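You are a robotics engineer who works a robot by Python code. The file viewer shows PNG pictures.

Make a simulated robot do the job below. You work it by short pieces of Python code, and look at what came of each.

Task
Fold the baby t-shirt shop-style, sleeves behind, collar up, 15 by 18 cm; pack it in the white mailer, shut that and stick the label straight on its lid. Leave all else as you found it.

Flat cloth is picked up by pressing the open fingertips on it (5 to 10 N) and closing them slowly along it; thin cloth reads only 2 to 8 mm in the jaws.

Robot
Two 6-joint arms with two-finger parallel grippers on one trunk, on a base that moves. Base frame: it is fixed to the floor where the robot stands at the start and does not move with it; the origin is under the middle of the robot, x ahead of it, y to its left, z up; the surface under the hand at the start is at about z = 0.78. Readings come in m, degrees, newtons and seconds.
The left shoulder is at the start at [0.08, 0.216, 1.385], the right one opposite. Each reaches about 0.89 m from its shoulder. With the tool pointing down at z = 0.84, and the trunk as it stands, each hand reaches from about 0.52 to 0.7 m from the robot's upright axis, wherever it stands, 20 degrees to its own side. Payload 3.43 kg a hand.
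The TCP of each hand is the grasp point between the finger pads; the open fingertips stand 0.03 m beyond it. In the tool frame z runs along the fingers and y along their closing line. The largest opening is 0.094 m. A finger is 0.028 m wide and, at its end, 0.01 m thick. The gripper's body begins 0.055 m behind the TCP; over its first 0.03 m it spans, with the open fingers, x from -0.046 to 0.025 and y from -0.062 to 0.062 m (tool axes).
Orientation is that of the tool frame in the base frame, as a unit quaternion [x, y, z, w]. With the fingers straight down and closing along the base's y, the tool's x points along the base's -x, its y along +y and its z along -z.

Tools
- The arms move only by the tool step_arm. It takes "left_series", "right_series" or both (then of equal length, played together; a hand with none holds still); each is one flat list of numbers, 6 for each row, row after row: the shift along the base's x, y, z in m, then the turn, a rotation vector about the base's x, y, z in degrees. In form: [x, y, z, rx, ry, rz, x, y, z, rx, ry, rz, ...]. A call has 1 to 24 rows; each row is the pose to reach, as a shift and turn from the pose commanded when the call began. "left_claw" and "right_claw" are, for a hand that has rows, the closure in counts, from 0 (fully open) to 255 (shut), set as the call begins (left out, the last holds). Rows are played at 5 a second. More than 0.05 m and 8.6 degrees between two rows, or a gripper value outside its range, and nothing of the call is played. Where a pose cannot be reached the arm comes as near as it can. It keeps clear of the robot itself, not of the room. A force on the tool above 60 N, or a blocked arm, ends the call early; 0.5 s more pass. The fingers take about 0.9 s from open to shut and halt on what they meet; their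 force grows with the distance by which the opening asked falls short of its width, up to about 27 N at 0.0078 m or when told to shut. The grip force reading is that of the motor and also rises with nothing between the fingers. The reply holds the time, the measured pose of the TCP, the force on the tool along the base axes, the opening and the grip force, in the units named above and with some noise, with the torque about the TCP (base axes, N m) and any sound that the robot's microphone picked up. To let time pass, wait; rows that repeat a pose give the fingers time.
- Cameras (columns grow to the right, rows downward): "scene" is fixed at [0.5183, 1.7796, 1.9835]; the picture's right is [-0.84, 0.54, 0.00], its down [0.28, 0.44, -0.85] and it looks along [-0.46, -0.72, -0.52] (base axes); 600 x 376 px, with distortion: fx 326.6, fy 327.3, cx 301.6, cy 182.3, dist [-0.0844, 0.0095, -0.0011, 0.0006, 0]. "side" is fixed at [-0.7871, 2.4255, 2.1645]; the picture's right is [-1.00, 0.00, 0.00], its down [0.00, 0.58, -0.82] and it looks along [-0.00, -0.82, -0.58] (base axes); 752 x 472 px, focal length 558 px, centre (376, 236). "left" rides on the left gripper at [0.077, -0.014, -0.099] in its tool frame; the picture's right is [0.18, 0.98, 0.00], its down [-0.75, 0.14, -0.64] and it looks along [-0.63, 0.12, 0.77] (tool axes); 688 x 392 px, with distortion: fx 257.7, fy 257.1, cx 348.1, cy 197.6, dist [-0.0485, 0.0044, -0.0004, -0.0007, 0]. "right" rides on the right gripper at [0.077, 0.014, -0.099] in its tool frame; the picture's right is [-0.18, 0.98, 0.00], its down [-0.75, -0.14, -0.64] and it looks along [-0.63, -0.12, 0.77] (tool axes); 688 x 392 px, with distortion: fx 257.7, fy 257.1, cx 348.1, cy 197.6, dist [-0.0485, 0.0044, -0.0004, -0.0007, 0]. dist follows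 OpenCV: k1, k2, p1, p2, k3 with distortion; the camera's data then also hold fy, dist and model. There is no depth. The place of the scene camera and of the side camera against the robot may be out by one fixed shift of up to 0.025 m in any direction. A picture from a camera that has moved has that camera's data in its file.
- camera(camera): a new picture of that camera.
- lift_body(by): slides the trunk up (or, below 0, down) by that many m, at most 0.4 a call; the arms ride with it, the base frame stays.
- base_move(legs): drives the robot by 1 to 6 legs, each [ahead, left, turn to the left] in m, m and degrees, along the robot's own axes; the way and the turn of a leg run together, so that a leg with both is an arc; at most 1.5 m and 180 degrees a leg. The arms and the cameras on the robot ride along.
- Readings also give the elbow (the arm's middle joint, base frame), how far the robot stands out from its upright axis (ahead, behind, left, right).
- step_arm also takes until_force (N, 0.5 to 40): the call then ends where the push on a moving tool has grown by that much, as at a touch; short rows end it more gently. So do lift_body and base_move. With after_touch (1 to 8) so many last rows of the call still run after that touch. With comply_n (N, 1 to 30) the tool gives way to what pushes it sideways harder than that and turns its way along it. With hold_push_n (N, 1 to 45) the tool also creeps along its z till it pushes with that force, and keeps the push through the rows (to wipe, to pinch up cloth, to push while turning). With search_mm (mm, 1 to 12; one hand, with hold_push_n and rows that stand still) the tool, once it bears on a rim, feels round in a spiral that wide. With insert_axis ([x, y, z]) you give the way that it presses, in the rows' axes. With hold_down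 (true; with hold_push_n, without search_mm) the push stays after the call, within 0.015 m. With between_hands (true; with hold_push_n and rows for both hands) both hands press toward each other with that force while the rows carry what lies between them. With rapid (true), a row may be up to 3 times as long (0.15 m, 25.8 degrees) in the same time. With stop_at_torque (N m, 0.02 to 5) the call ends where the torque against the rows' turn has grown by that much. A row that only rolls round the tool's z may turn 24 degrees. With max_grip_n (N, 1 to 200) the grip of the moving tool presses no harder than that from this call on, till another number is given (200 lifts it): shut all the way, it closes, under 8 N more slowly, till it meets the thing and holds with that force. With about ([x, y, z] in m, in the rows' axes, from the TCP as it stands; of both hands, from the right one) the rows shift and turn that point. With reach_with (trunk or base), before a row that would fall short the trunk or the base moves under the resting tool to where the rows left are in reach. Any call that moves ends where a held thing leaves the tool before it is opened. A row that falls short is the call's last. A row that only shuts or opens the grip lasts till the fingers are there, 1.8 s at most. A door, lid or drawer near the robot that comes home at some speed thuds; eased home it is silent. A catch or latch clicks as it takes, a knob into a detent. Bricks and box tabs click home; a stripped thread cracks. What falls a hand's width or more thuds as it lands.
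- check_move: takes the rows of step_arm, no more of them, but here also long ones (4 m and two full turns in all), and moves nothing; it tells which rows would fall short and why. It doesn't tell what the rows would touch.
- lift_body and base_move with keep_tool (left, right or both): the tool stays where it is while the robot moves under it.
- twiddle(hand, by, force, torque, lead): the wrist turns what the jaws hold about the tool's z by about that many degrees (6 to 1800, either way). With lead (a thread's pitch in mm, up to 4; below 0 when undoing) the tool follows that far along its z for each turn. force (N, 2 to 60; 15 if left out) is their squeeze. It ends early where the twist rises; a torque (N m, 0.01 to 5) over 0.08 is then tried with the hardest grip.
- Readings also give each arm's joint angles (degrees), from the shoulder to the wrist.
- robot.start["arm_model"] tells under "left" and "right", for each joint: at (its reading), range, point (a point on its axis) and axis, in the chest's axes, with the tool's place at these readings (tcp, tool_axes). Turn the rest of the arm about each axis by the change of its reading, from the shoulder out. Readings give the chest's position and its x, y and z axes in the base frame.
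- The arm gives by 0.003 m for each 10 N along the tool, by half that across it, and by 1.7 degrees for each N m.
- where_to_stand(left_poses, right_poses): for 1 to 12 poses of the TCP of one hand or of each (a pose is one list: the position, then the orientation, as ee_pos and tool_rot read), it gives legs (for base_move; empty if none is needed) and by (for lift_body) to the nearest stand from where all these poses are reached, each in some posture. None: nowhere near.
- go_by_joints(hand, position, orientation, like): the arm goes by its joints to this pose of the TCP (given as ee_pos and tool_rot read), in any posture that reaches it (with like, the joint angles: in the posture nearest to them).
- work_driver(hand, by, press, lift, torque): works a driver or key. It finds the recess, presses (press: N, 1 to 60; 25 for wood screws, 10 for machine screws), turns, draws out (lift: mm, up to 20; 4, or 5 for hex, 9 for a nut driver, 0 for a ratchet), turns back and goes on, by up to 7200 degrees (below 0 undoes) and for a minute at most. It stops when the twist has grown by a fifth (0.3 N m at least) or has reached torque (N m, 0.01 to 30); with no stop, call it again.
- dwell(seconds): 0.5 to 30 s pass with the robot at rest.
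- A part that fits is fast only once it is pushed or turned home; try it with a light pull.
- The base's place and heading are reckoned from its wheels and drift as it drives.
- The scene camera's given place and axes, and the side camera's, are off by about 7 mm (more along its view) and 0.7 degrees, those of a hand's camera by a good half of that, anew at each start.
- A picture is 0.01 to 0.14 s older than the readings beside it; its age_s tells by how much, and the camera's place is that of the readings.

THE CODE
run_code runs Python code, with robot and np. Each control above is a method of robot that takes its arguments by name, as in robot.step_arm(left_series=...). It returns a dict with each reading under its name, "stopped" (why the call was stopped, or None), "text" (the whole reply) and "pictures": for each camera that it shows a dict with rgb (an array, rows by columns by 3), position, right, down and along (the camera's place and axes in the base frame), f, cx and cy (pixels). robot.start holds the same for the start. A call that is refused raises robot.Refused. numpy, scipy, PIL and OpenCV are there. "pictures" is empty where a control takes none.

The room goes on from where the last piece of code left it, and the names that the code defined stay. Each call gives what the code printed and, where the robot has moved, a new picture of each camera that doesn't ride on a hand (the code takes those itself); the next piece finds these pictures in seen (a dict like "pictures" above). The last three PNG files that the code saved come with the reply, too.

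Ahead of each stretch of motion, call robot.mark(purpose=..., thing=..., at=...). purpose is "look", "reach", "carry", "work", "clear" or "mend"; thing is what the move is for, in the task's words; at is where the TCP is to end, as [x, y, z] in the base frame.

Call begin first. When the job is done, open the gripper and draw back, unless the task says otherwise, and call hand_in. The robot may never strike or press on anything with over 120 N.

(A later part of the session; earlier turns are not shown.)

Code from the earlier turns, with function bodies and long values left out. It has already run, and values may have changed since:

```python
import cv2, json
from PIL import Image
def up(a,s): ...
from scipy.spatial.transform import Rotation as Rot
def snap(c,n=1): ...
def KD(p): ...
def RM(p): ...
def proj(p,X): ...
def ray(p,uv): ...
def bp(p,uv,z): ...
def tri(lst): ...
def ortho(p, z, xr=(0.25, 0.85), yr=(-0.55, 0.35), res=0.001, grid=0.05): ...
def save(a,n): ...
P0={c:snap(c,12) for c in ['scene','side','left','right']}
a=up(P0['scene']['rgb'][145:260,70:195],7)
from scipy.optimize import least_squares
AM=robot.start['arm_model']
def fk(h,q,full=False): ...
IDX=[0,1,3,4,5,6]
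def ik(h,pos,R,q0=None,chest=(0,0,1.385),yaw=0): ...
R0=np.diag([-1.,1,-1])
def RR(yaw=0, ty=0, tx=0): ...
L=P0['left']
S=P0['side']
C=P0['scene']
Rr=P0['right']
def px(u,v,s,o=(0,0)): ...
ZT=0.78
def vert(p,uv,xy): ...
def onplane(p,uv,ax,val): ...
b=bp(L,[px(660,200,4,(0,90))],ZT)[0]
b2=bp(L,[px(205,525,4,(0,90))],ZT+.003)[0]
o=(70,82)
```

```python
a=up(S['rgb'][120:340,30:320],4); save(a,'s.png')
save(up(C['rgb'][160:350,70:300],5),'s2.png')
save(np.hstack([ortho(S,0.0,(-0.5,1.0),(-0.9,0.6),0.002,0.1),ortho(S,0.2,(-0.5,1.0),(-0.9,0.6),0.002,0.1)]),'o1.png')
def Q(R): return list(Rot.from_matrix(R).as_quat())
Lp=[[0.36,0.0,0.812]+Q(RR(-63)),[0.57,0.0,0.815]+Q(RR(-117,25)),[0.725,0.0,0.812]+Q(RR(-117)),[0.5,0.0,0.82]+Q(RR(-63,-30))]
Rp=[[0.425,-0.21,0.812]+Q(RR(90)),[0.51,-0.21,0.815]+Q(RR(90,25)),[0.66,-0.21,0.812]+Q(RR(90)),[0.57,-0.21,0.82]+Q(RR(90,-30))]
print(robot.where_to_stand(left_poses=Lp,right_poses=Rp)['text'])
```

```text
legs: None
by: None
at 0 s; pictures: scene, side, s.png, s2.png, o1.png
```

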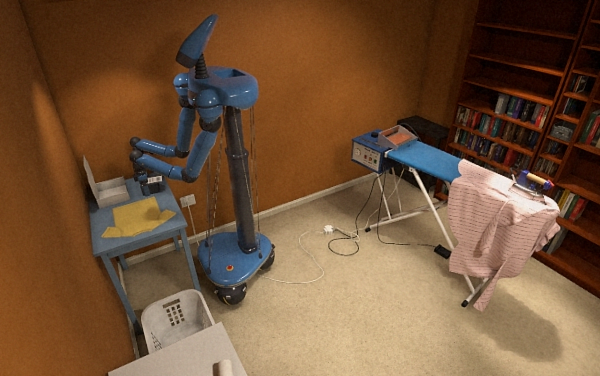

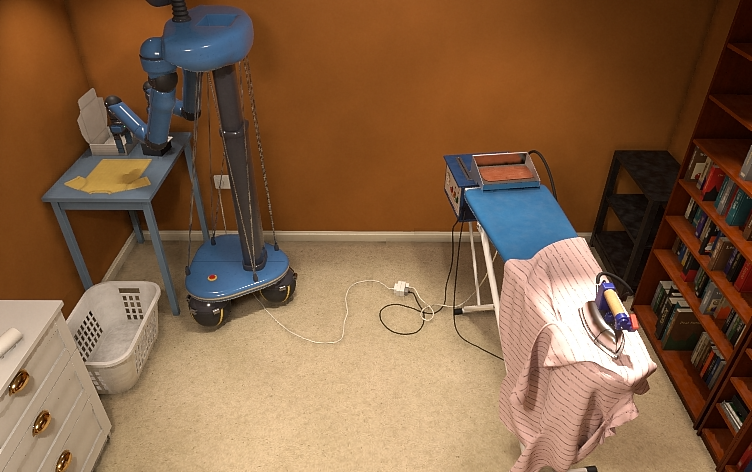

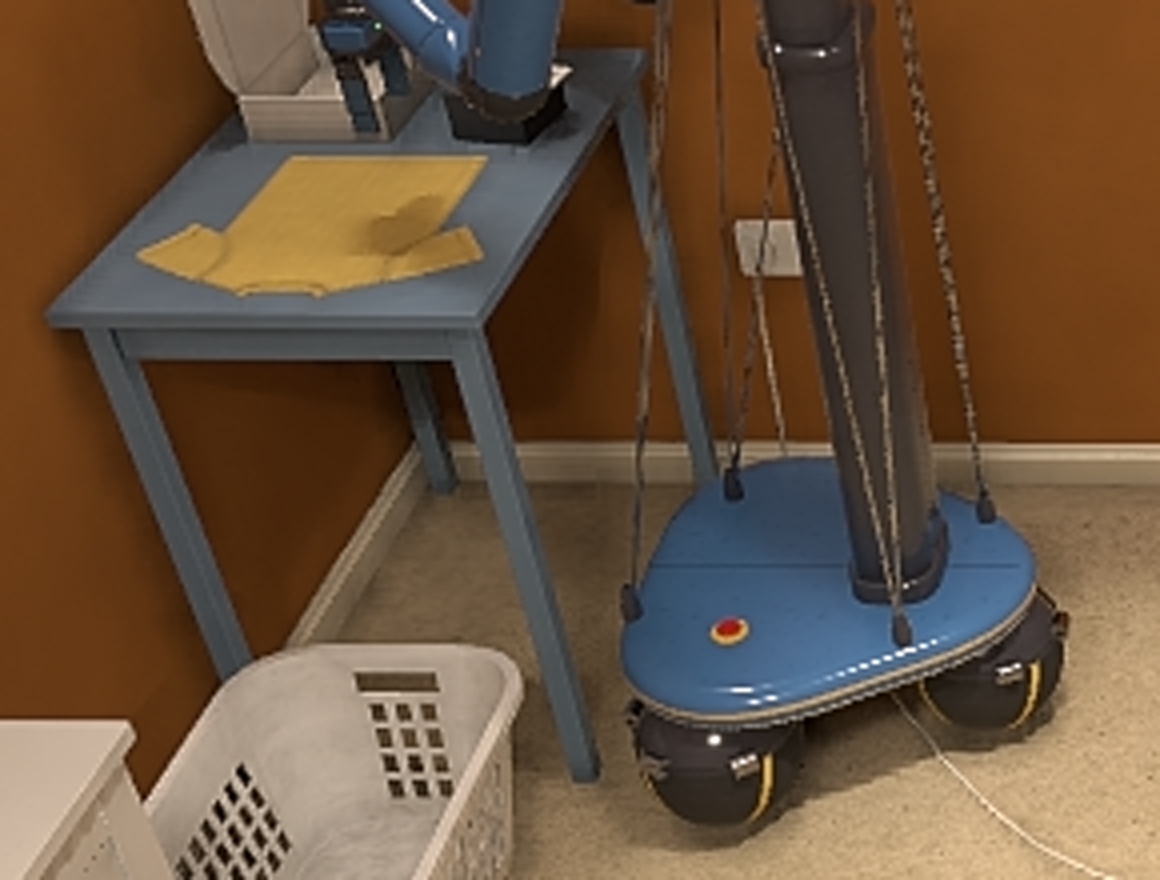

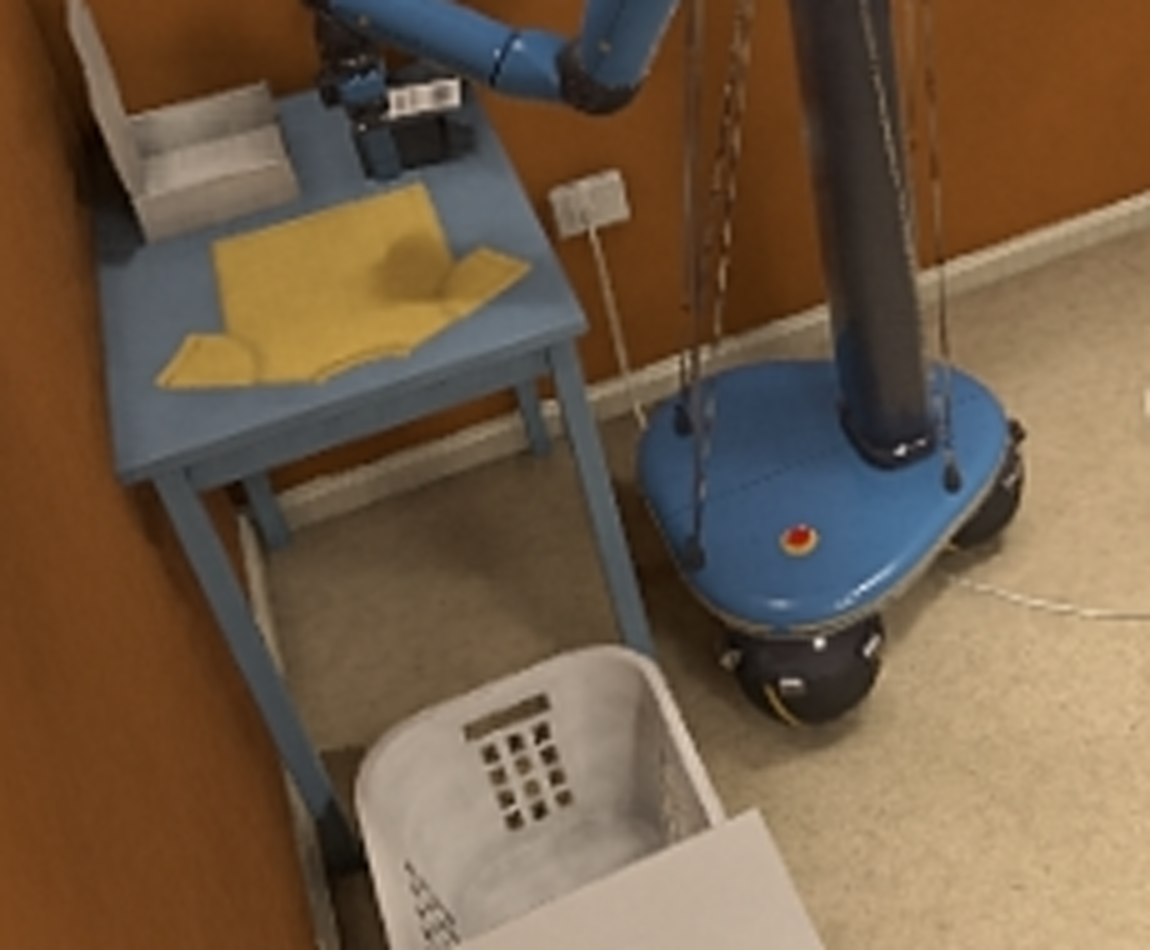

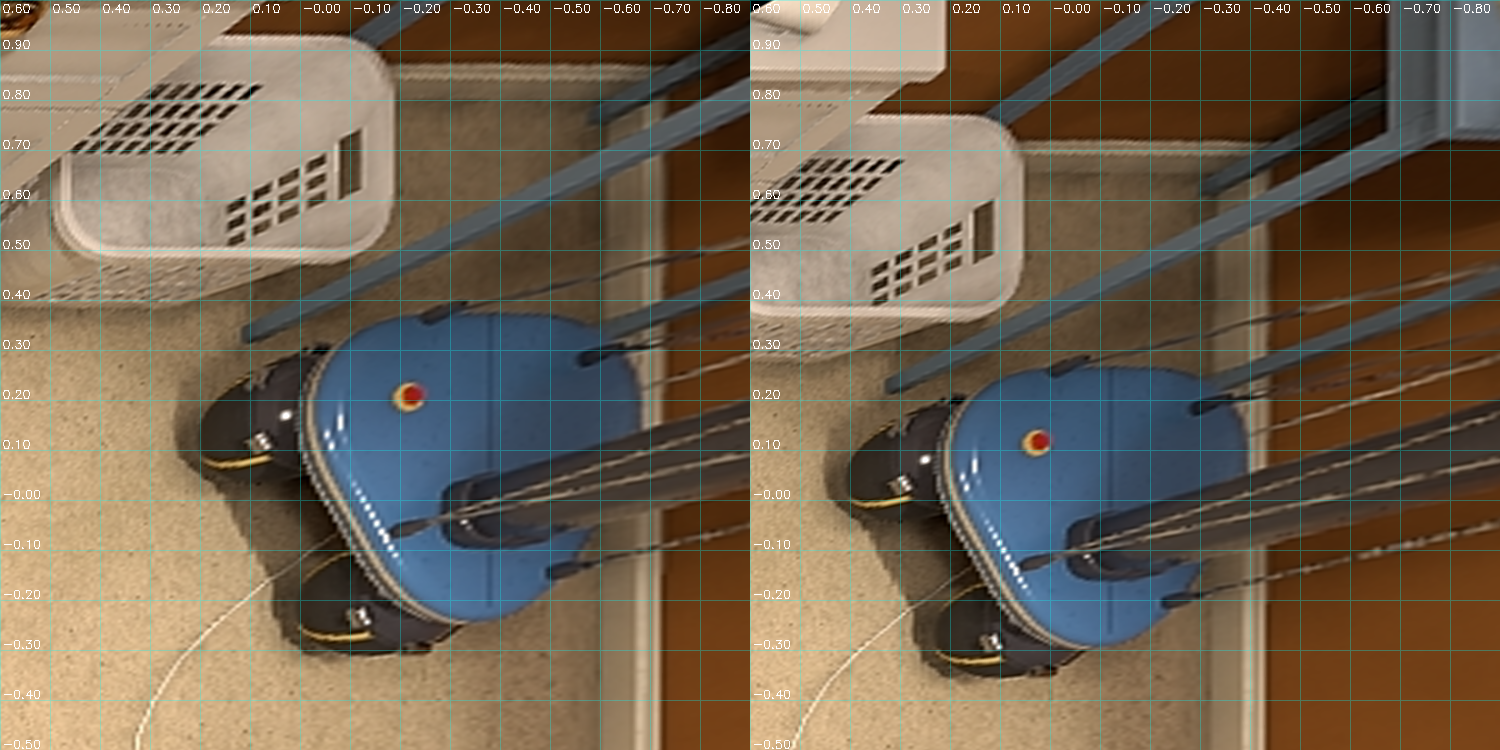

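```python
poses={'L near':('left',[0.36,0.0,0.812],RR(-63)),'L nearmid':('left',[0.467,0.0,0.92],RR(-90,10)),'L nearend':('left',[0.585,0.0,0.815],RR(-117,25)),
'L far':('left',[0.725,0.0,0.812],RR(-117)),'L farend':('left',[0.5,0.0,0.82],RR(-63,-30)),
'R near':('right',[0.425,-0.21,0.812],RR(90)),'R nearend':('right',[0.52,-0.21,0.815],RR(90,25)),'R far':('right',[0.66,-0.21,0.812],RR(90)),'R farend':('right',[0.57,-0.21,0.82],RR(90,-30)),
'L collar':('left',[0.54,0.11,0.812],RR(0)),'L colmid':('left',[0.54,-0.05,0.99],RR(0,0,15)),'L colend':('left',[0.54,-0.23,0.82],RR(0,0,30)),'L box':('left',[0.65,-0.31,0.815],RR(0)),'R box':('right',[0.65,-0.48,0.815],RR(0))}
for ch in [(0.06,-0.1,1.385),(0.06,-0.15,1.385),(0.06,-0.15,1.34),(0.06,-0.15,1.30)]:
    print(ch)
    for n,(h,p,R) in poses.items():
        q,e=ik(h,p,R,chest=ch); el=fk(h,q,True)[2][3]+ch
        print('  ',n,'ok' if e<1 else 'FAIL %.0f'%e,q.round(0),el.round(2))
print(bp(Rr,[px(297,2,2),px(470,340,2),px(548,485,2)],ZT), bp(Rr,[px(1140,597,2),px(1370,572,2)],ZT))
```

```text
(0.06, -0.1, 1.385)
   L near ok [-28. -17.   0. 112.  -0. -95. -35.] [0.08 0.15 1.03]
   L nearmid FAIL 27 [ -18.    2.    0.  109.    4. -115.  -71.] [0.19 0.1  1.02]
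   L nearend ok [ -12.   37.    0.   39.    5. -100. -105.] [0.38 0.06 1.12]
   L far FAIL 13 [ -11.   52.    0.   12.   -0.  -62. -106.] [0.44 0.06 1.19]
   L farend ok [-24. -12.   0. 104. -13. -65. -36.] [0.11 0.13 1.02]
   R near ok [-20.  -8.   0. 104.   0. -96. -70.] [ 0.13 -0.32  1.02]
   R nearend ok [ -13.   21.    0.   65.    6. -110.  -76.] [ 0.3  -0.28  1.06]
   R far ok [-11.  32.   0.  51.   0. -82. -79.] [ 0.36 -0.27  1.1 ]
   R farend ok [-18.  -2.   0.  94. -10. -64. -70.] [ 0.16 -0.31  1.02]
   L collar ok [ -1.   7.   0.  87.  -0. -94.   1.] [0.22 0.11 1.03]
   L colmid FAIL 42 [ -29.   16.    0.  102.  -17. -115.   20.] [0.26 0.05 1.05]
   L colend FAIL 22 [-48.  51.   0.  12. -19. -83.  53.] [ 0.34 -0.11  1.19]
   L box FAIL 57 [-40.  54.   0.  12.   0. -56.  40.] [ 0.38 -0.09  1.2 ]
   R box ok [ 18.  33.   0.  49.   0. -82. -18.] [ 0.36 -0.39  1.1 ]
(0.06, -0.15, 1.385)
   L near ok [-17. -20.   0. 114.  -0. -94. -46.] [0.05 0.09 1.03]
   L nearmid FAIL 29 [ -10.    0.    0.  112.    2. -115.  -79.] [0.18 0.06 1.02]
   L nearend ok [  -7.   34.    0.   43.    3. -102. -110.] [0.37 0.04 1.11]
   L far FAIL 8 [  -6.   52.    0.   12.   -0.  -63. -111.] [0.45 0.03 1.19]
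   L farend ok [-14. -14.   0. 106.  -8. -63. -47.] [0.09 0.08 1.02]
   R near ok [-29.  -5.   0. 101.   0. -96. -61.] [ 0.14 -0.36  1.02]
   R nearend ok [ -18.   24.    0.   61.    8. -108.  -71.] [ 0.31 -0.31  1.07]
   R far ok [-17.  35.   0.  45.   0. -80. -73.] [ 0.37 -0.3   1.11]
   R farend ok [-25.   1.   0.  91. -14. -65. -62.] [ 0.18 -0.35  1.02]
   L collar ok [  6.   7.   0.  87.  -0. -94.  -6.] [0.22 0.07 1.03]
   L colmid FAIL 41 [ -23.   12.    0.  107.  -18. -115.   14.] [0.24 0.02 1.04]
   L colend ok [-45.  50.   0.  12. -21. -85.  51.] [ 0.35 -0.15  1.18]
   L box FAIL 36 [-36.  53.   0.  12.   0. -59.  36.] [ 0.39 -0.12  1.2 ]
   R box ok [ 13.  29.   0.  55.   0. -84. -13.] [ 0.35 -0.41  1.09]
(0.06, -0.15, 1.34)
   L near ok [ -17.  -20.    0.  122.   -0. -102.  -46.] [0.06 0.09 0.99]
   L nearmid FAIL 55 [ -10.   -2.    0.  120.    2. -115.  -79.] [0.17 0.06 0.98]
   L nearend ok [  -7.   31.    0.   56.    3. -113. -109.] [0.36 0.04 1.05]
   L far ok [  -6.   45.    0.   34.   -0.  -79. -111.] [0.42 0.03 1.11]
   L farend ok [-14. -14.   0. 114.  -8. -71. -48.] [0.09 0.08 0.98]
   R near ok [ -29.   -5.    0.  109.    0. -104.  -61.] [ 0.15 -0.36  0.98]
   R nearend FAIL 8 [ -18.   22.    0.   70.    9. -115.  -69.] [ 0.3  -0.31  1.02]
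   R far ok [-17.  32.   0.  58.   0. -90. -73.] [ 0.36 -0.3   1.05]
   R farend ok [-25.   1.   0.  99. -13. -73. -64.] [ 0.18 -0.35  0.98]
   L collar ok [   6.    8.    0.   95.   -0. -102.   -6.] [0.22 0.08 0.99]
   L colmid FAIL 65 [ -24.   12.    0.  114.  -20. -115.   12.] [0.24 0.02 0.99]
   L colend ok [ -45.   39.    0.   43.  -21. -103.   44.] [ 0.32 -0.11  1.08]
   L box FAIL 19 [-36.  57.   0.  12.   0. -66.  36.] [ 0.4  -0.13  1.17]
   R box ok [ 13.  28.   0.  65.   0. -93. -13.] [ 0.34 -0.41  1.04]
(0.06, -0.15, 1.3)
   L near ok [ -17.  -19.    0.  128.   -0. -110.  -46.] [0.06 0.09 0.95]
   L nearmid FAIL 76 [ -10.   -3.    0.  126.    2. -115.  -78.] [0.16 0.06 0.94]
   L nearend FAIL 22 [  -7.   32.    0.   60.    3. -115. -109.] [0.36 0.04 1.01]
   L far ok [  -6.   42.    0.   47.   -0.  -89. -111.] [0.41 0.04 1.06]
   L farend ok [-14. -13.   0. 121.  -7. -78. -49.] [0.09 0.08 0.94]
   R near ok [ -29.   -3.    0.  115.    0. -111.  -61.] [ 0.15 -0.36  0.94]
   R nearend FAIL 37 [ -18.   21.    0.   77.   10. -115.  -68.] [ 0.3  -0.31  0.98]
   R far ok [-17.  32.   0.  65.   0. -97. -73.] [ 0.35 -0.3   1.01]
   R farend ok [-25.   2.   0. 105. -13. -80. -65.] [ 0.18 -0.34  0.94]
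   L collar ok [   6.    9.    0.  101.   -0. -109.   -6.] [0.23 0.08 0.95]
   L colmid FAIL 85 [ -24.   13.    0.  118.  -22. -115.    9.] [0.24 0.02 0.95]
   L colend ok [ -45.   37.    0.   54.  -22. -111.   41.] [ 0.31 -0.11  1.03]
   L box FAIL 6 [-36.  60.   0.  12.   0. -71.  36.] [ 0.41 -0.13  1.15]
   R box ok [  13.   28.    0.   72.    0. -101.  -13.] [ 0.34 -0.41  1.  ]
[[ 0.3228 -0.5726  0.78  ]
 [ 0.4616 -0.5758  0.78  ]
 [ 0.5722 -0.5779  0.78  ]] [[ 0.8084 -0.1428  0.78  ]
 [ 0.8193  0.0579  0.78  ]]
at 0 s; pictures: none, as the robot has not moved
```

```python
from scipy.spatial.transform import Slerp
from scipy.interpolate import PchipInterpolator
ST={'r':robot.start}
def pose(h): r=ST['r']; return np.array(r[h+'_ee_pos'],float),Rot.from_quat(r[h+'_tool_rot']).as_matrix()
CMD={h:pose(h) for h in ['left','right']}
def sync(hs=('left','right')):
    for h in hs: CMD[h]=pose(h)
def show(r):
    ST['r']=r
    print('t',r['time_s'],'stopped:',r['stopped'],'chest',r.get('chest position'))
    for h in ['left','right']:
        p,R=pose(h); print(' ',h,p,'z-axis',R[:,2].round(3),'y-axis',R[:,1].round(3),'F',r[h+'_wrist_force'],'w',r[h+'_grip_width'],'g',r[h+'_grasp_force'],'q',r[h+'_joint angles'])
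    for l in r['text'].split('\n'):
        k=l.split(':')[0]
        if not (k.startswith(('left_','right_','time_s','trunk travel','stands out','chest','robot x'))): print('  >',l)
def path(h,wps,n,ease=True,ts=None):
    # smooth path from commanded pose through waypoints [(pos,R)], n rows -> absolute poses
    p0,Ra=CMD[h]; Ps=[p0]+[np.array(w[0],float) for w in wps]; Rs=[Ra]+[w[1] for w in wps]
    if ts is None:
        d=[max(np.linalg.norm(Ps[i+1]-Ps[i]),Rot.from_matrix(Rs[i+1]@Rs[i].T).magnitude()*0.25,1e-4) for i in range(len(wps))]
        ts=np.r_[0,np.cumsum(d)]/sum(d)
    else: ts=np.r_[0,ts]
    u=np.arange(1,n+1)/n
    if ease: u=0.5*u+0.5*(0.5-0.5*np.cos(np.pi*u))
    u=np.clip(u,0,ts[-1])
    pp=PchipInterpolator(ts,np.array(Ps))(u); rr=Slerp(ts,Rot.from_matrix(Rs))(u).as_matrix()
    return list(zip(pp,rr))
def rows(h,ab):
    p0,Ra=CMD[h]; out=[]
    for p,R in ab: out+=list(np.array(p)-p0)+list(np.degrees(Rot.from_matrix(R@Ra.T).as_rotvec()))
    return [float(v) for v in out]
def go(left=None,right=None,lc=None,rc=None,check=False,**kw):
    a={}
    if left is not None: a['left_series']=rows('left',left)
    if right is not None: a['right_series']=rows('right',right)
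    if check:
        print(robot.check_move(**a)['text']); return
    if lc is not None: a['left_claw']=int(lc)
    if rc is not None: a['right_claw']=int(rc)
    r=robot.step_arm(**a,**kw); show(r)
    for h,ab in (('left',left),('right',right)):
        if ab is None: continue
        CMD[h]=(np.array(ab[-1][0],float),ab[-1][1])
        if r['stopped'] or 'hold_push_n' in kw or 'comply_n' in kw or np.linalg.norm(CMD[h][0]-pose(h)[0])>0.006: CMD[h]=pose(h); print('  (sync',h,')')
    return r
def claw(w): return int(round(255*(1-w/0.094)))
lp=path('left',[([0.42,-0.03,0.93],RR(-25))],6)
rp=path('right',[([0.42,-0.42,0.912],RR(10,-3)),([0.42,-0.33,0.915],RR(38,-3))],6)
go(lp,rp,check=True)
```

```text
every row is in reach
at 0 s; pictures: scene, side
```

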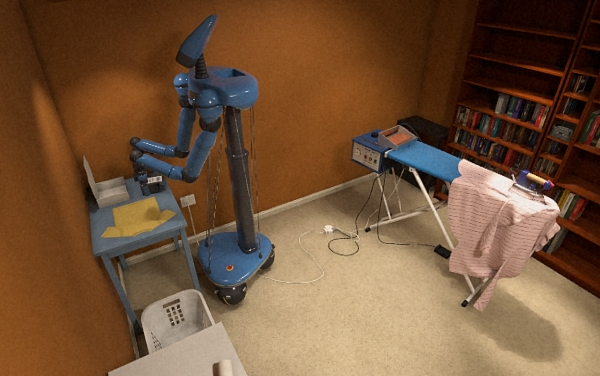

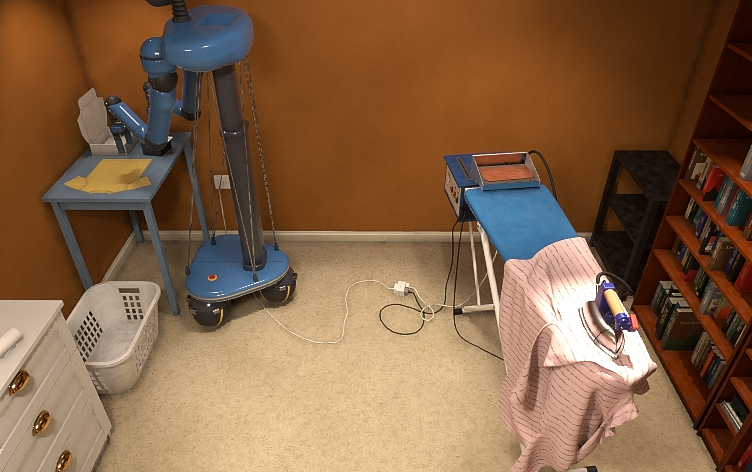

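```python
robot.mark(purpose='reach',thing='near sleeve and hem corner of the baby t-shirt',at=[0.36,0.0,0.812])
r=go(lp,rp,lc=claw(0.036),rc=claw(0.036))
P1={c:snap(c,4) for c in ['left','right']}
save(up(P1['left']['rgb'],2),'l.png'); save(up(P1['right']['rgb'],2),'r.png')
save(ortho(P1['left'],0.783,(0.28,0.8),(-0.3,0.2),0.0005),'o1.png')
```

```text
t 1.7 stopped: None chest [0.0002, 0.0001, 1.3849]
  left [ 0.4198 -0.0301  0.9303] z-axis [ 0.002 -0.002 -1.   ] y-axis [ 0.425  0.905 -0.002] F [0.6, 0.8, 1.1] w 0.0358 g 0.1 q [-35.8, 12.4, 0.0, 101.8, 0.1, -114.0, 10.7]
  right [ 0.4196 -0.3301  0.9152] z-axis [ 0.05   0.002 -0.999] y-axis [-0.617  0.786 -0.029] F [0.8, -1.7, -0.1] w 0.0358 g 0.0 q [19.3, 1.1, 0.0, 113.2, 1.2, -111.6, -56.9]
  > left joints allow a turn about the tool's z of: [180.0, -160.0]
  > right joints allow a turn about the tool's z of: [220.0, -110.0]
at 2 s; pictures: scene, side, l.png, r.png, o1.png
```

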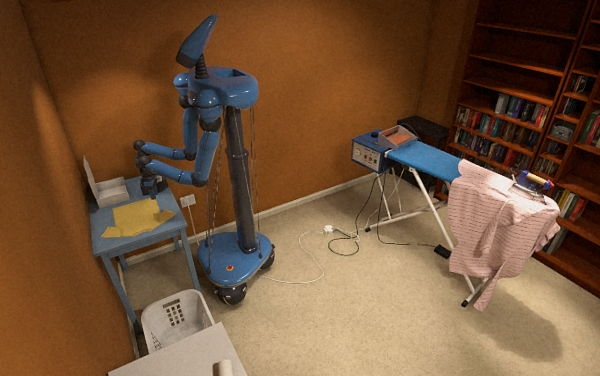

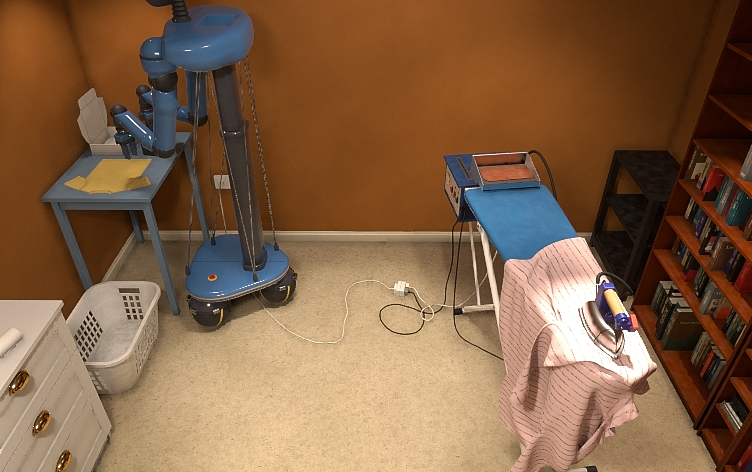

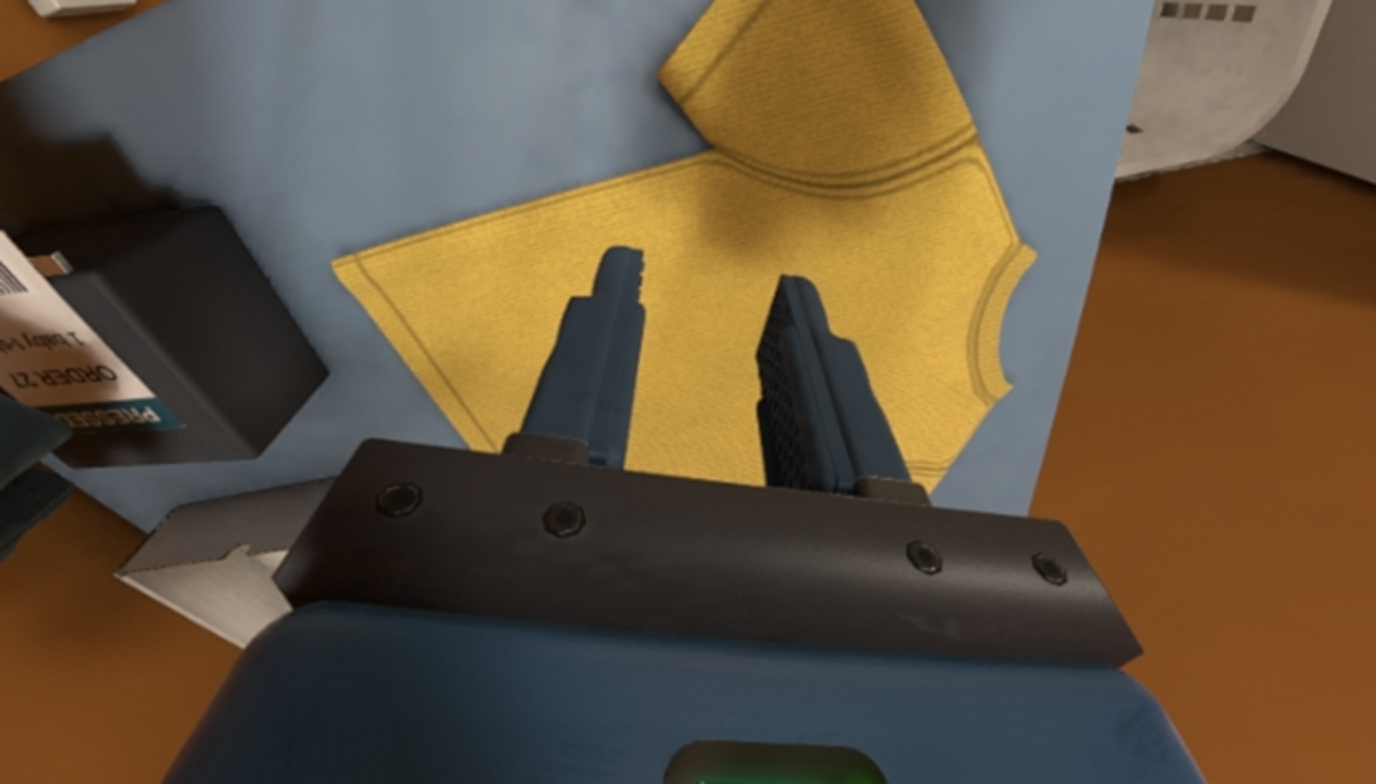

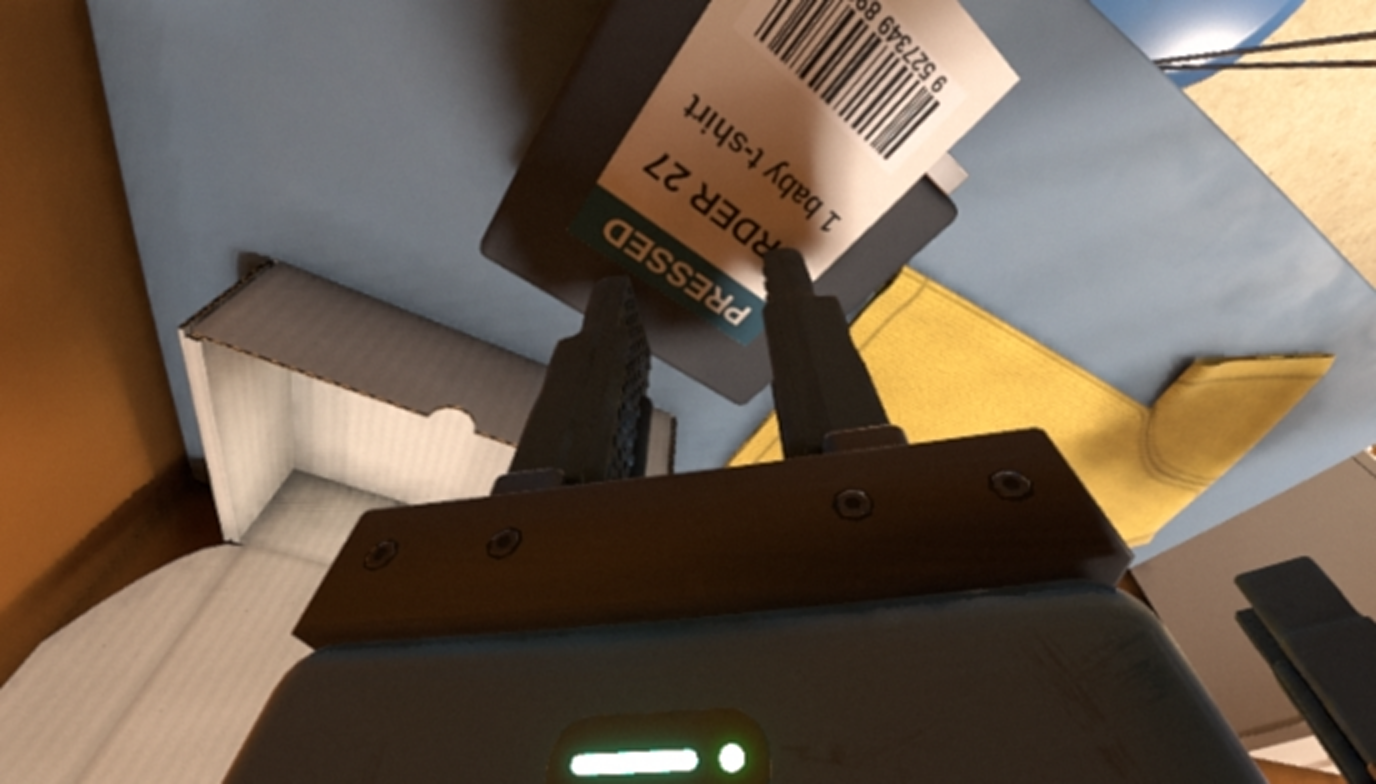

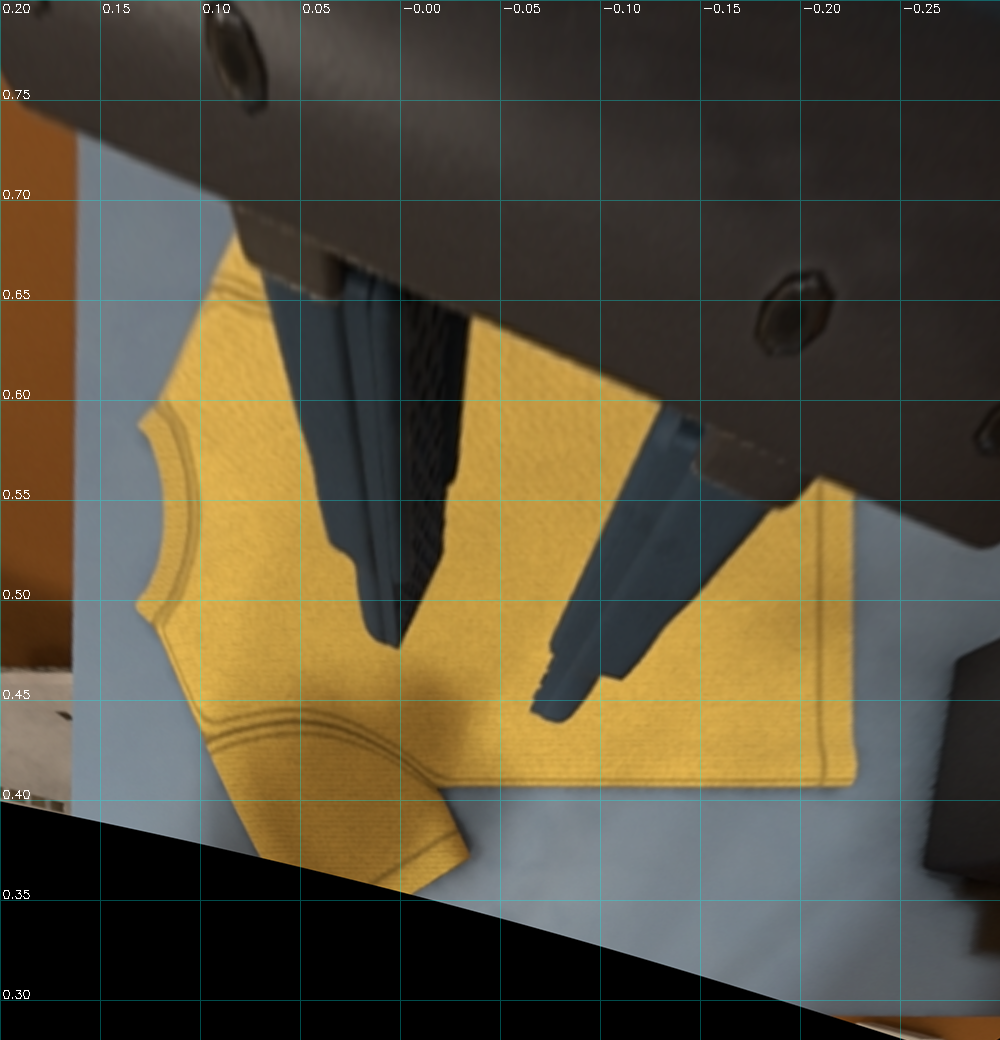

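```python
lp=path('left',[([0.365,0.015,0.875],RR(-60))],6)
rp=path('right',[([0.423,-0.26,0.908],RR(68,-1)),([0.425,-0.207,0.875],RR(90))],6)
r=go(lp,rp)
P2={c:snap(c,4) for c in ['left','right']}
r=robot.base_move(legs=[[0.06,-0.17,0]],keep_tool='both'); show(r); print(r['robot x, y, heading'],r['stands out']); sync()
P3={c:snap(c,4) for c in ['left','right']}
save(np.vstack([up(P3['left']['rgb'],1.5),up(P3['right']['rgb'],1.5)]),'l.png')
save(np.vstack([np.hstack([ortho(P_[c],0.783,(0.28,0.62),(-0.3,0.15),0.0005) for c in ['left','right']]) for P_ in (P2,P3)]),'o1.png')
```

```text
Traceback (most recent call last):
  File "code9", line 4, in <module>
    r=go(lp,rp)
  File "code7", line 41, in go
    r=robot.step_arm(**a,**kw); show(r)
Refused: row 2 steps farther than a row can; nothing moved
at 2 s; pictures: scene, side
```

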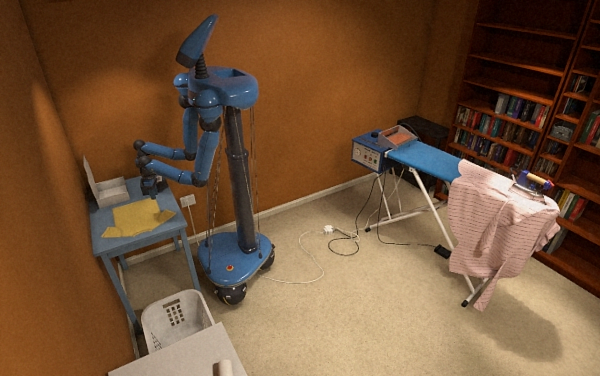

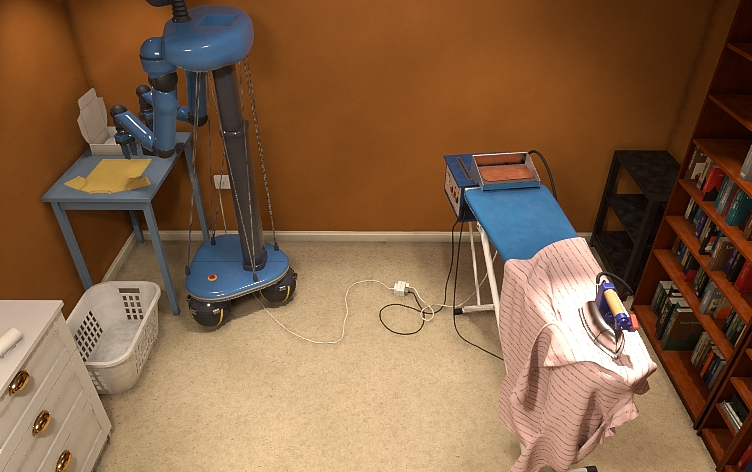

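```python
lp=path('left',[([0.365,0.015,0.875],RR(-60))],9)
rp=path('right',[([0.423,-0.26,0.908],RR(68,-1)),([0.425,-0.207,0.875],RR(90))],9)
r=go(lp,rp)
P2={c:snap(c,4) for c in ['left','right']}
r=robot.base_move(legs=[[0.06,-0.17,0]],keep_tool='both'); show(r); print(r['robot x, y, heading'],r['stands out']); sync()
P3={c:snap(c,4) for c in ['left','right']}
save(np.vstack([up(P3['left']['rgb'],1.5),up(P3['right']['rgb'],1.5)]),'l.png')
save(np.vstack([np.hstack([ortho(P_[c],0.783,(0.28,0.62),(-0.3,0.15),0.0005) for c in ['left','right']]) for P_ in (P2,P3)]),'o1.png')
```

```text
t 4.0 stopped: None chest [0.0004, 0.0001, 1.3849]
  left [0.3649 0.0155 0.8746] z-axis [-0.    -0.004 -1.   ] y-axis [ 0.865  0.501 -0.002] F [0.4, 1.4, 0.4] w 0.0358 g 0.1 q [-35.0, -0.6, 0.0, 107.7, 0.2, -106.9, -24.9]
  right [ 0.425  -0.2068  0.8747] z-axis [-0.004  0.001 -1.   ] y-axis [-1.     0.003  0.004] F [0.2, 0.2, 1.4] w 0.0358 g 0.0 q [-1.4, -0.9, 0.0, 108.0, 0.1, -107.3, -88.4]
  > left joints allow a turn about the tool's z of: [140.0, -190.0]
  > right joints allow a turn about the tool's z of: [260.0, -80.0]
t 8.4 stopped: None chest [0.0589, -0.1703, 1.3849]
  left [0.3633 0.0158 0.8755] z-axis [-0.    -0.004 -1.   ] y-axis [ 0.865  0.502 -0.002] F [0.0, 0.3, 0.2] w 0.0358 g 0.1 q [-7.5, -20.0, 0.0, 125.4, 0.2, -105.4, -52.3]
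  right [ 0.4241 -0.2064  0.8755] z-axis [-0.003  0.003 -1.   ] y-axis [-1.     0.003  0.003] F [0.9, 0.8, -0.6] w 0.0358 g 0.1 q [-31.9, -2.3, 0.0, 109.6, 0.3, -107.4, -57.7]
[0.0629, -0.1738, 0.1] [0.42, 0.39, 0.34, 0.34]
at 8 s; pictures: scene, side, l.png, o1.png
```

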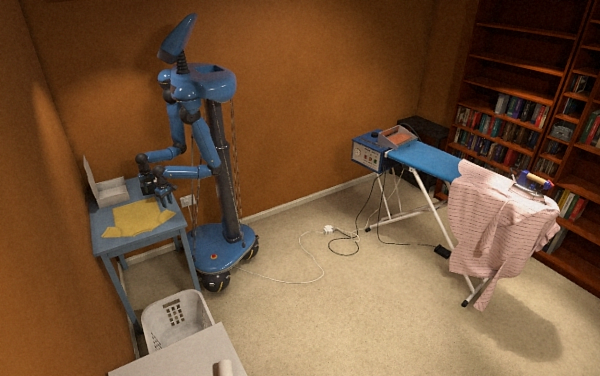

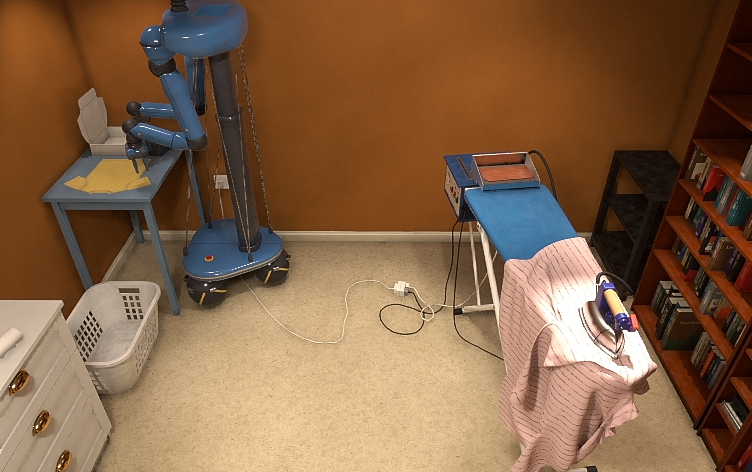

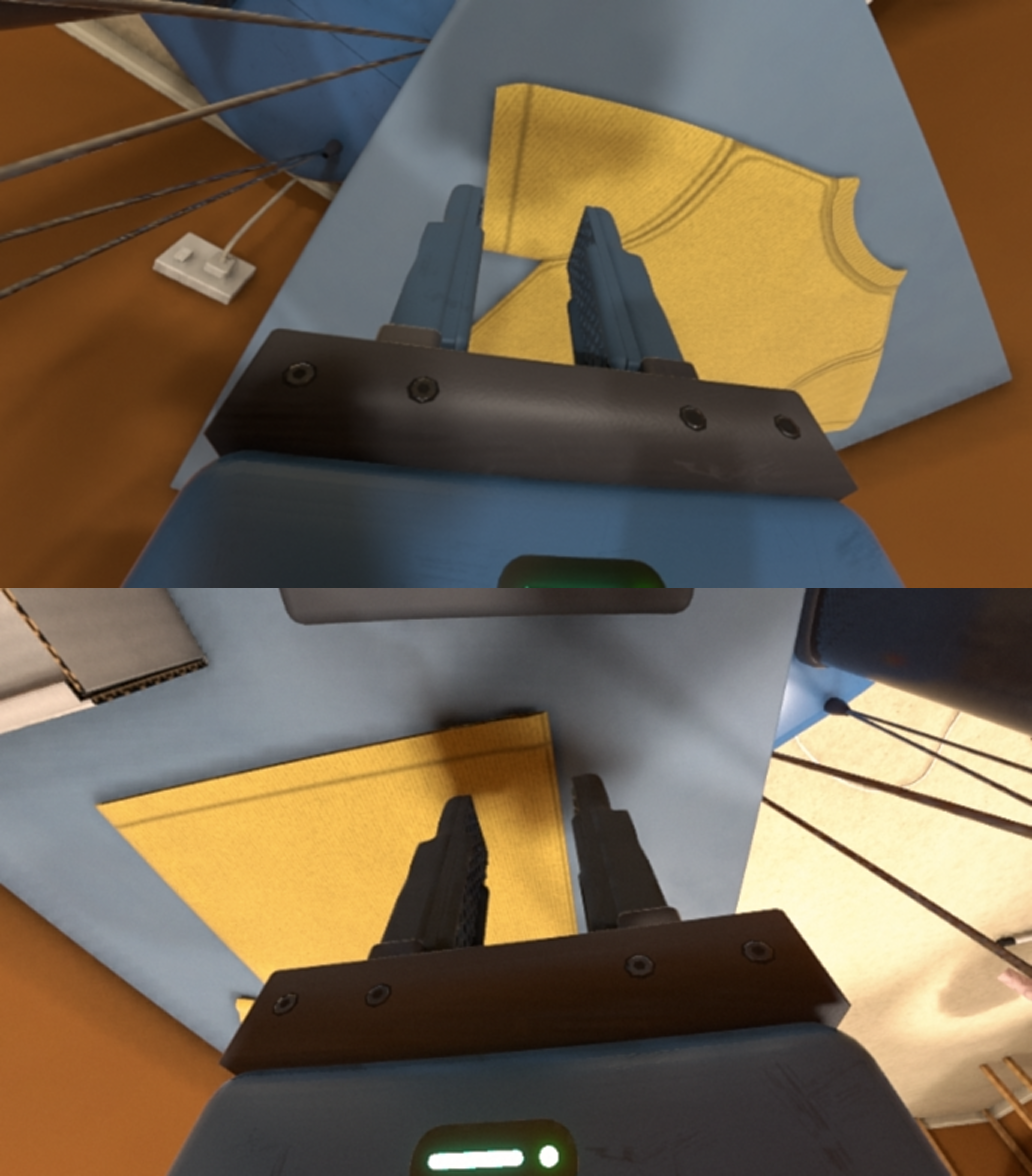

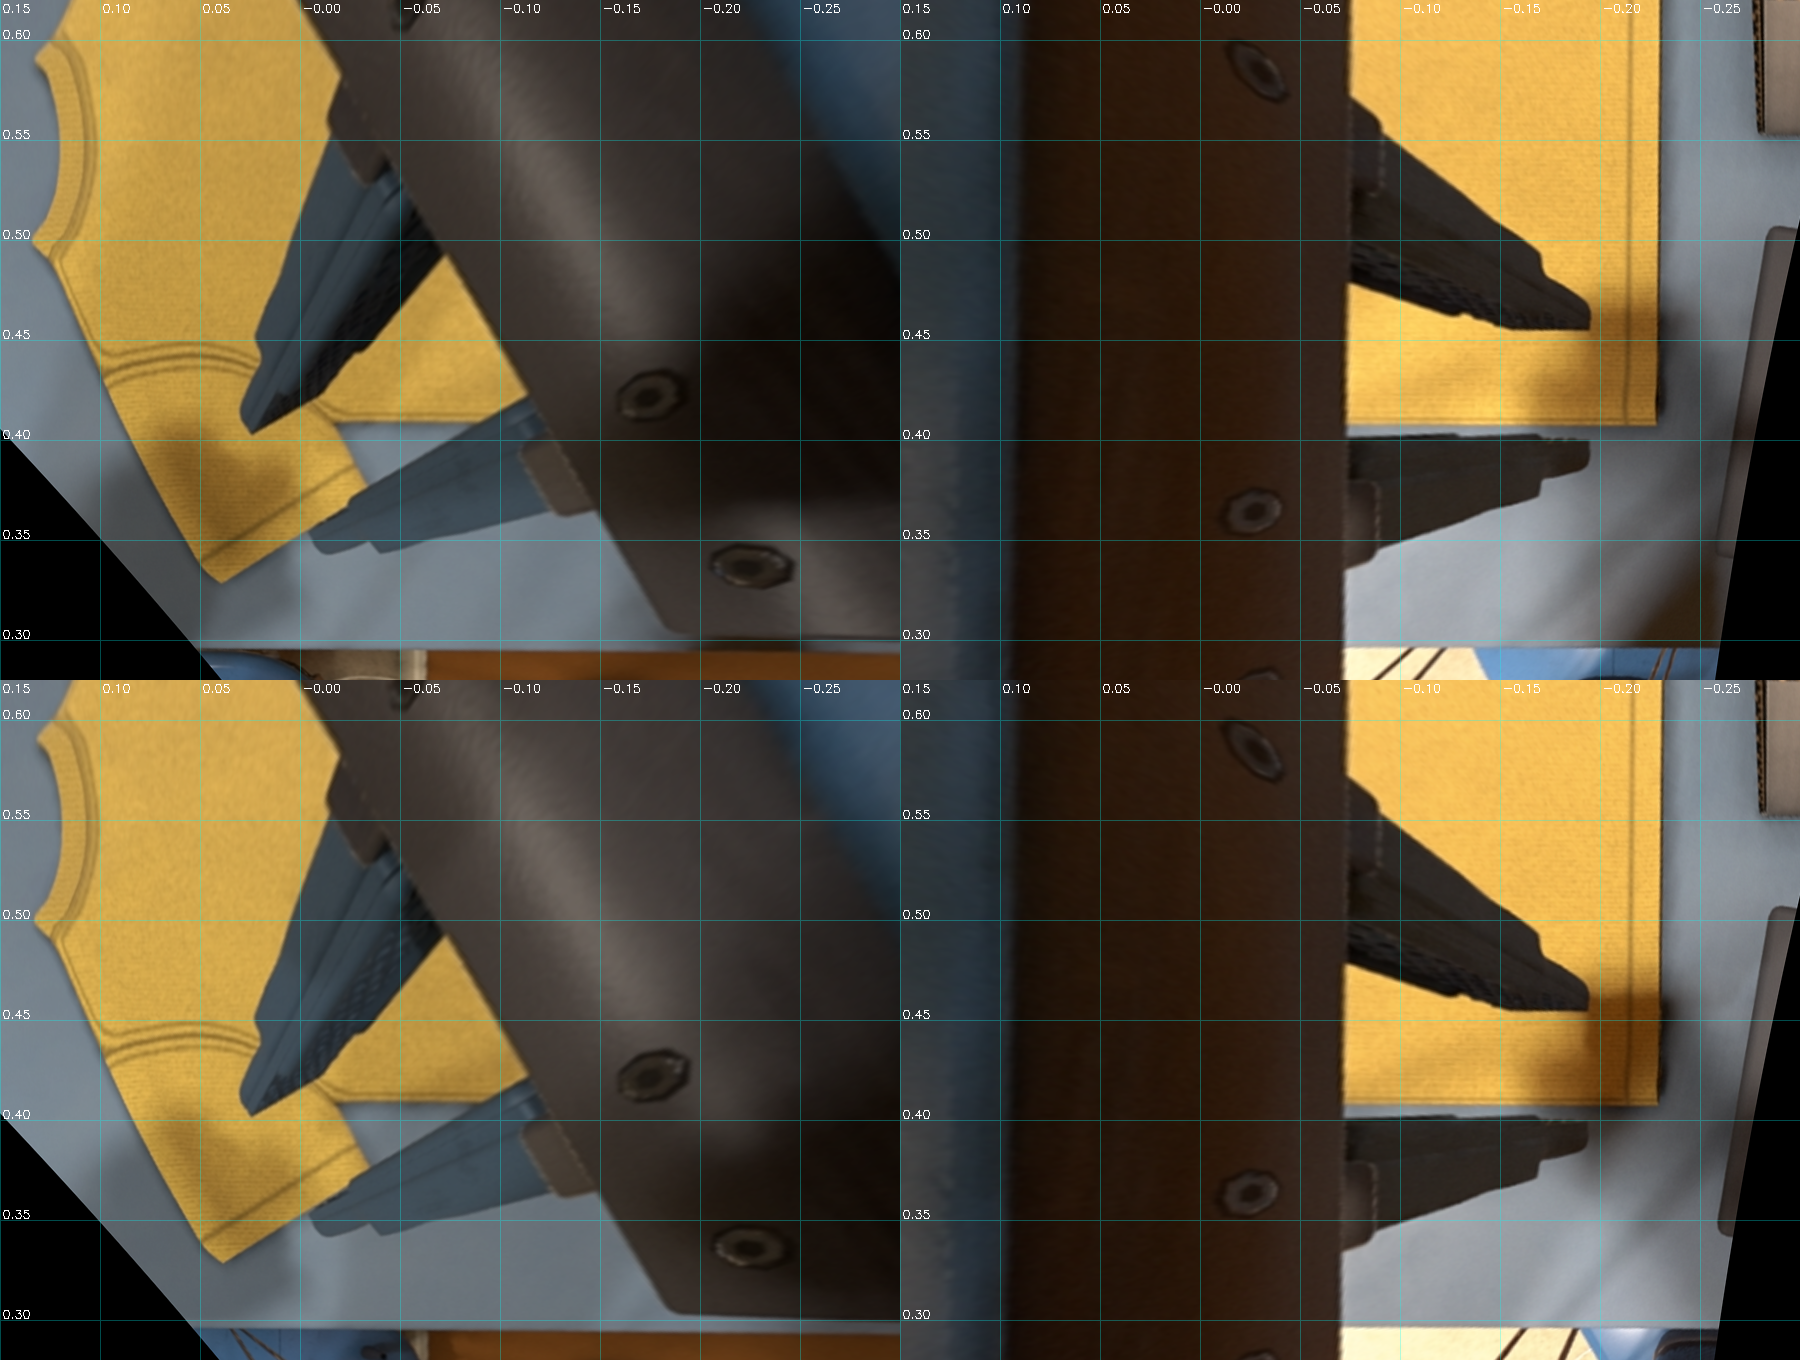

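```python
gL=np.array([0.349,0.006])+0.0215*np.array([0.856,0.516]); gR=np.array([0.408+0.0215,-0.211])
robot.mark(purpose='reach',thing='near sleeve and hem corner of the baby t-shirt',at=[gL[0],gL[1],0.812])
lp=path('left',[([*gL,0.820],RR(-59))],4); rp=path('right',[([*gR,0.820],RR(90))],4)
r=go(lp,rp,lc=claw(0.031),rc=claw(0.031))
def still(h,n): return [CMD[h]]*n
r=go(still('left',4),still('right',4),hold_push_n=7)
def both(n=2,name='l.png',s=1.5):
    P={c:snap(c,n) for c in ['left','right']}
    save(np.vstack([up(P['left']['rgb'],s),up(P['right']['rgb'],s)]),name); return P
P4=both()
```

```text
t 9.6 stopped: None chest [0.0594, -0.17, 1.3849]
  left [0.3671 0.0169 0.8195] z-axis [ 0.     0.004 -1.   ] y-axis [0.856 0.518 0.003] F [-0.1, 0.7, 0.9] w 0.0309 g 0.0 q [-7.5, -20.1, 0.0, 115.4, -0.2, -95.3, -51.4]
  right [ 0.4296 -0.2107  0.8198] z-axis [-0.003  0.003 -1.   ] y-axis [-1.     0.003  0.003] F [0.3, 1.2, 1.7] w 0.0309 g 0.0 q [-30.8, -2.8, 0.0, 100.1, 0.3, -97.4, -58.9]
  > left joints allow a turn about the tool's z of: [120.0, -220.0]
  > right joints allow a turn about the tool's z of: [230.0, -110.0]
t 10.9 stopped: None chest [0.0594, -0.17, 1.3849]
  left [0.3681 0.0175 0.8147] z-axis [-0.002  0.001 -1.   ] y-axis [ 0.856  0.518 -0.001] F [-0.5, 0.6, 1.7] w 0.0309 g 0.0 q [-7.2, -19.9, 0.0, 114.4, -0.1, -94.6, -51.7]
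  right [ 0.4298 -0.2107  0.8151] z-axis [-0.003  0.003 -1.   ] y-axis [-1.     0.003  0.003] F [-0.2, 0.3, 1.5] w 0.0309 g 0.0 q [-30.8, -2.8, 0.0, 99.3, 0.3, -96.5, -58.9]
  > left joints allow a turn about the tool's z of: [120.0, -220.0]
  > right joints allow a turn about the tool's z of: [230.0, -110.0]
  (sync left )
  (sync right )
at 11 s; pictures: scene, side, l.png
```

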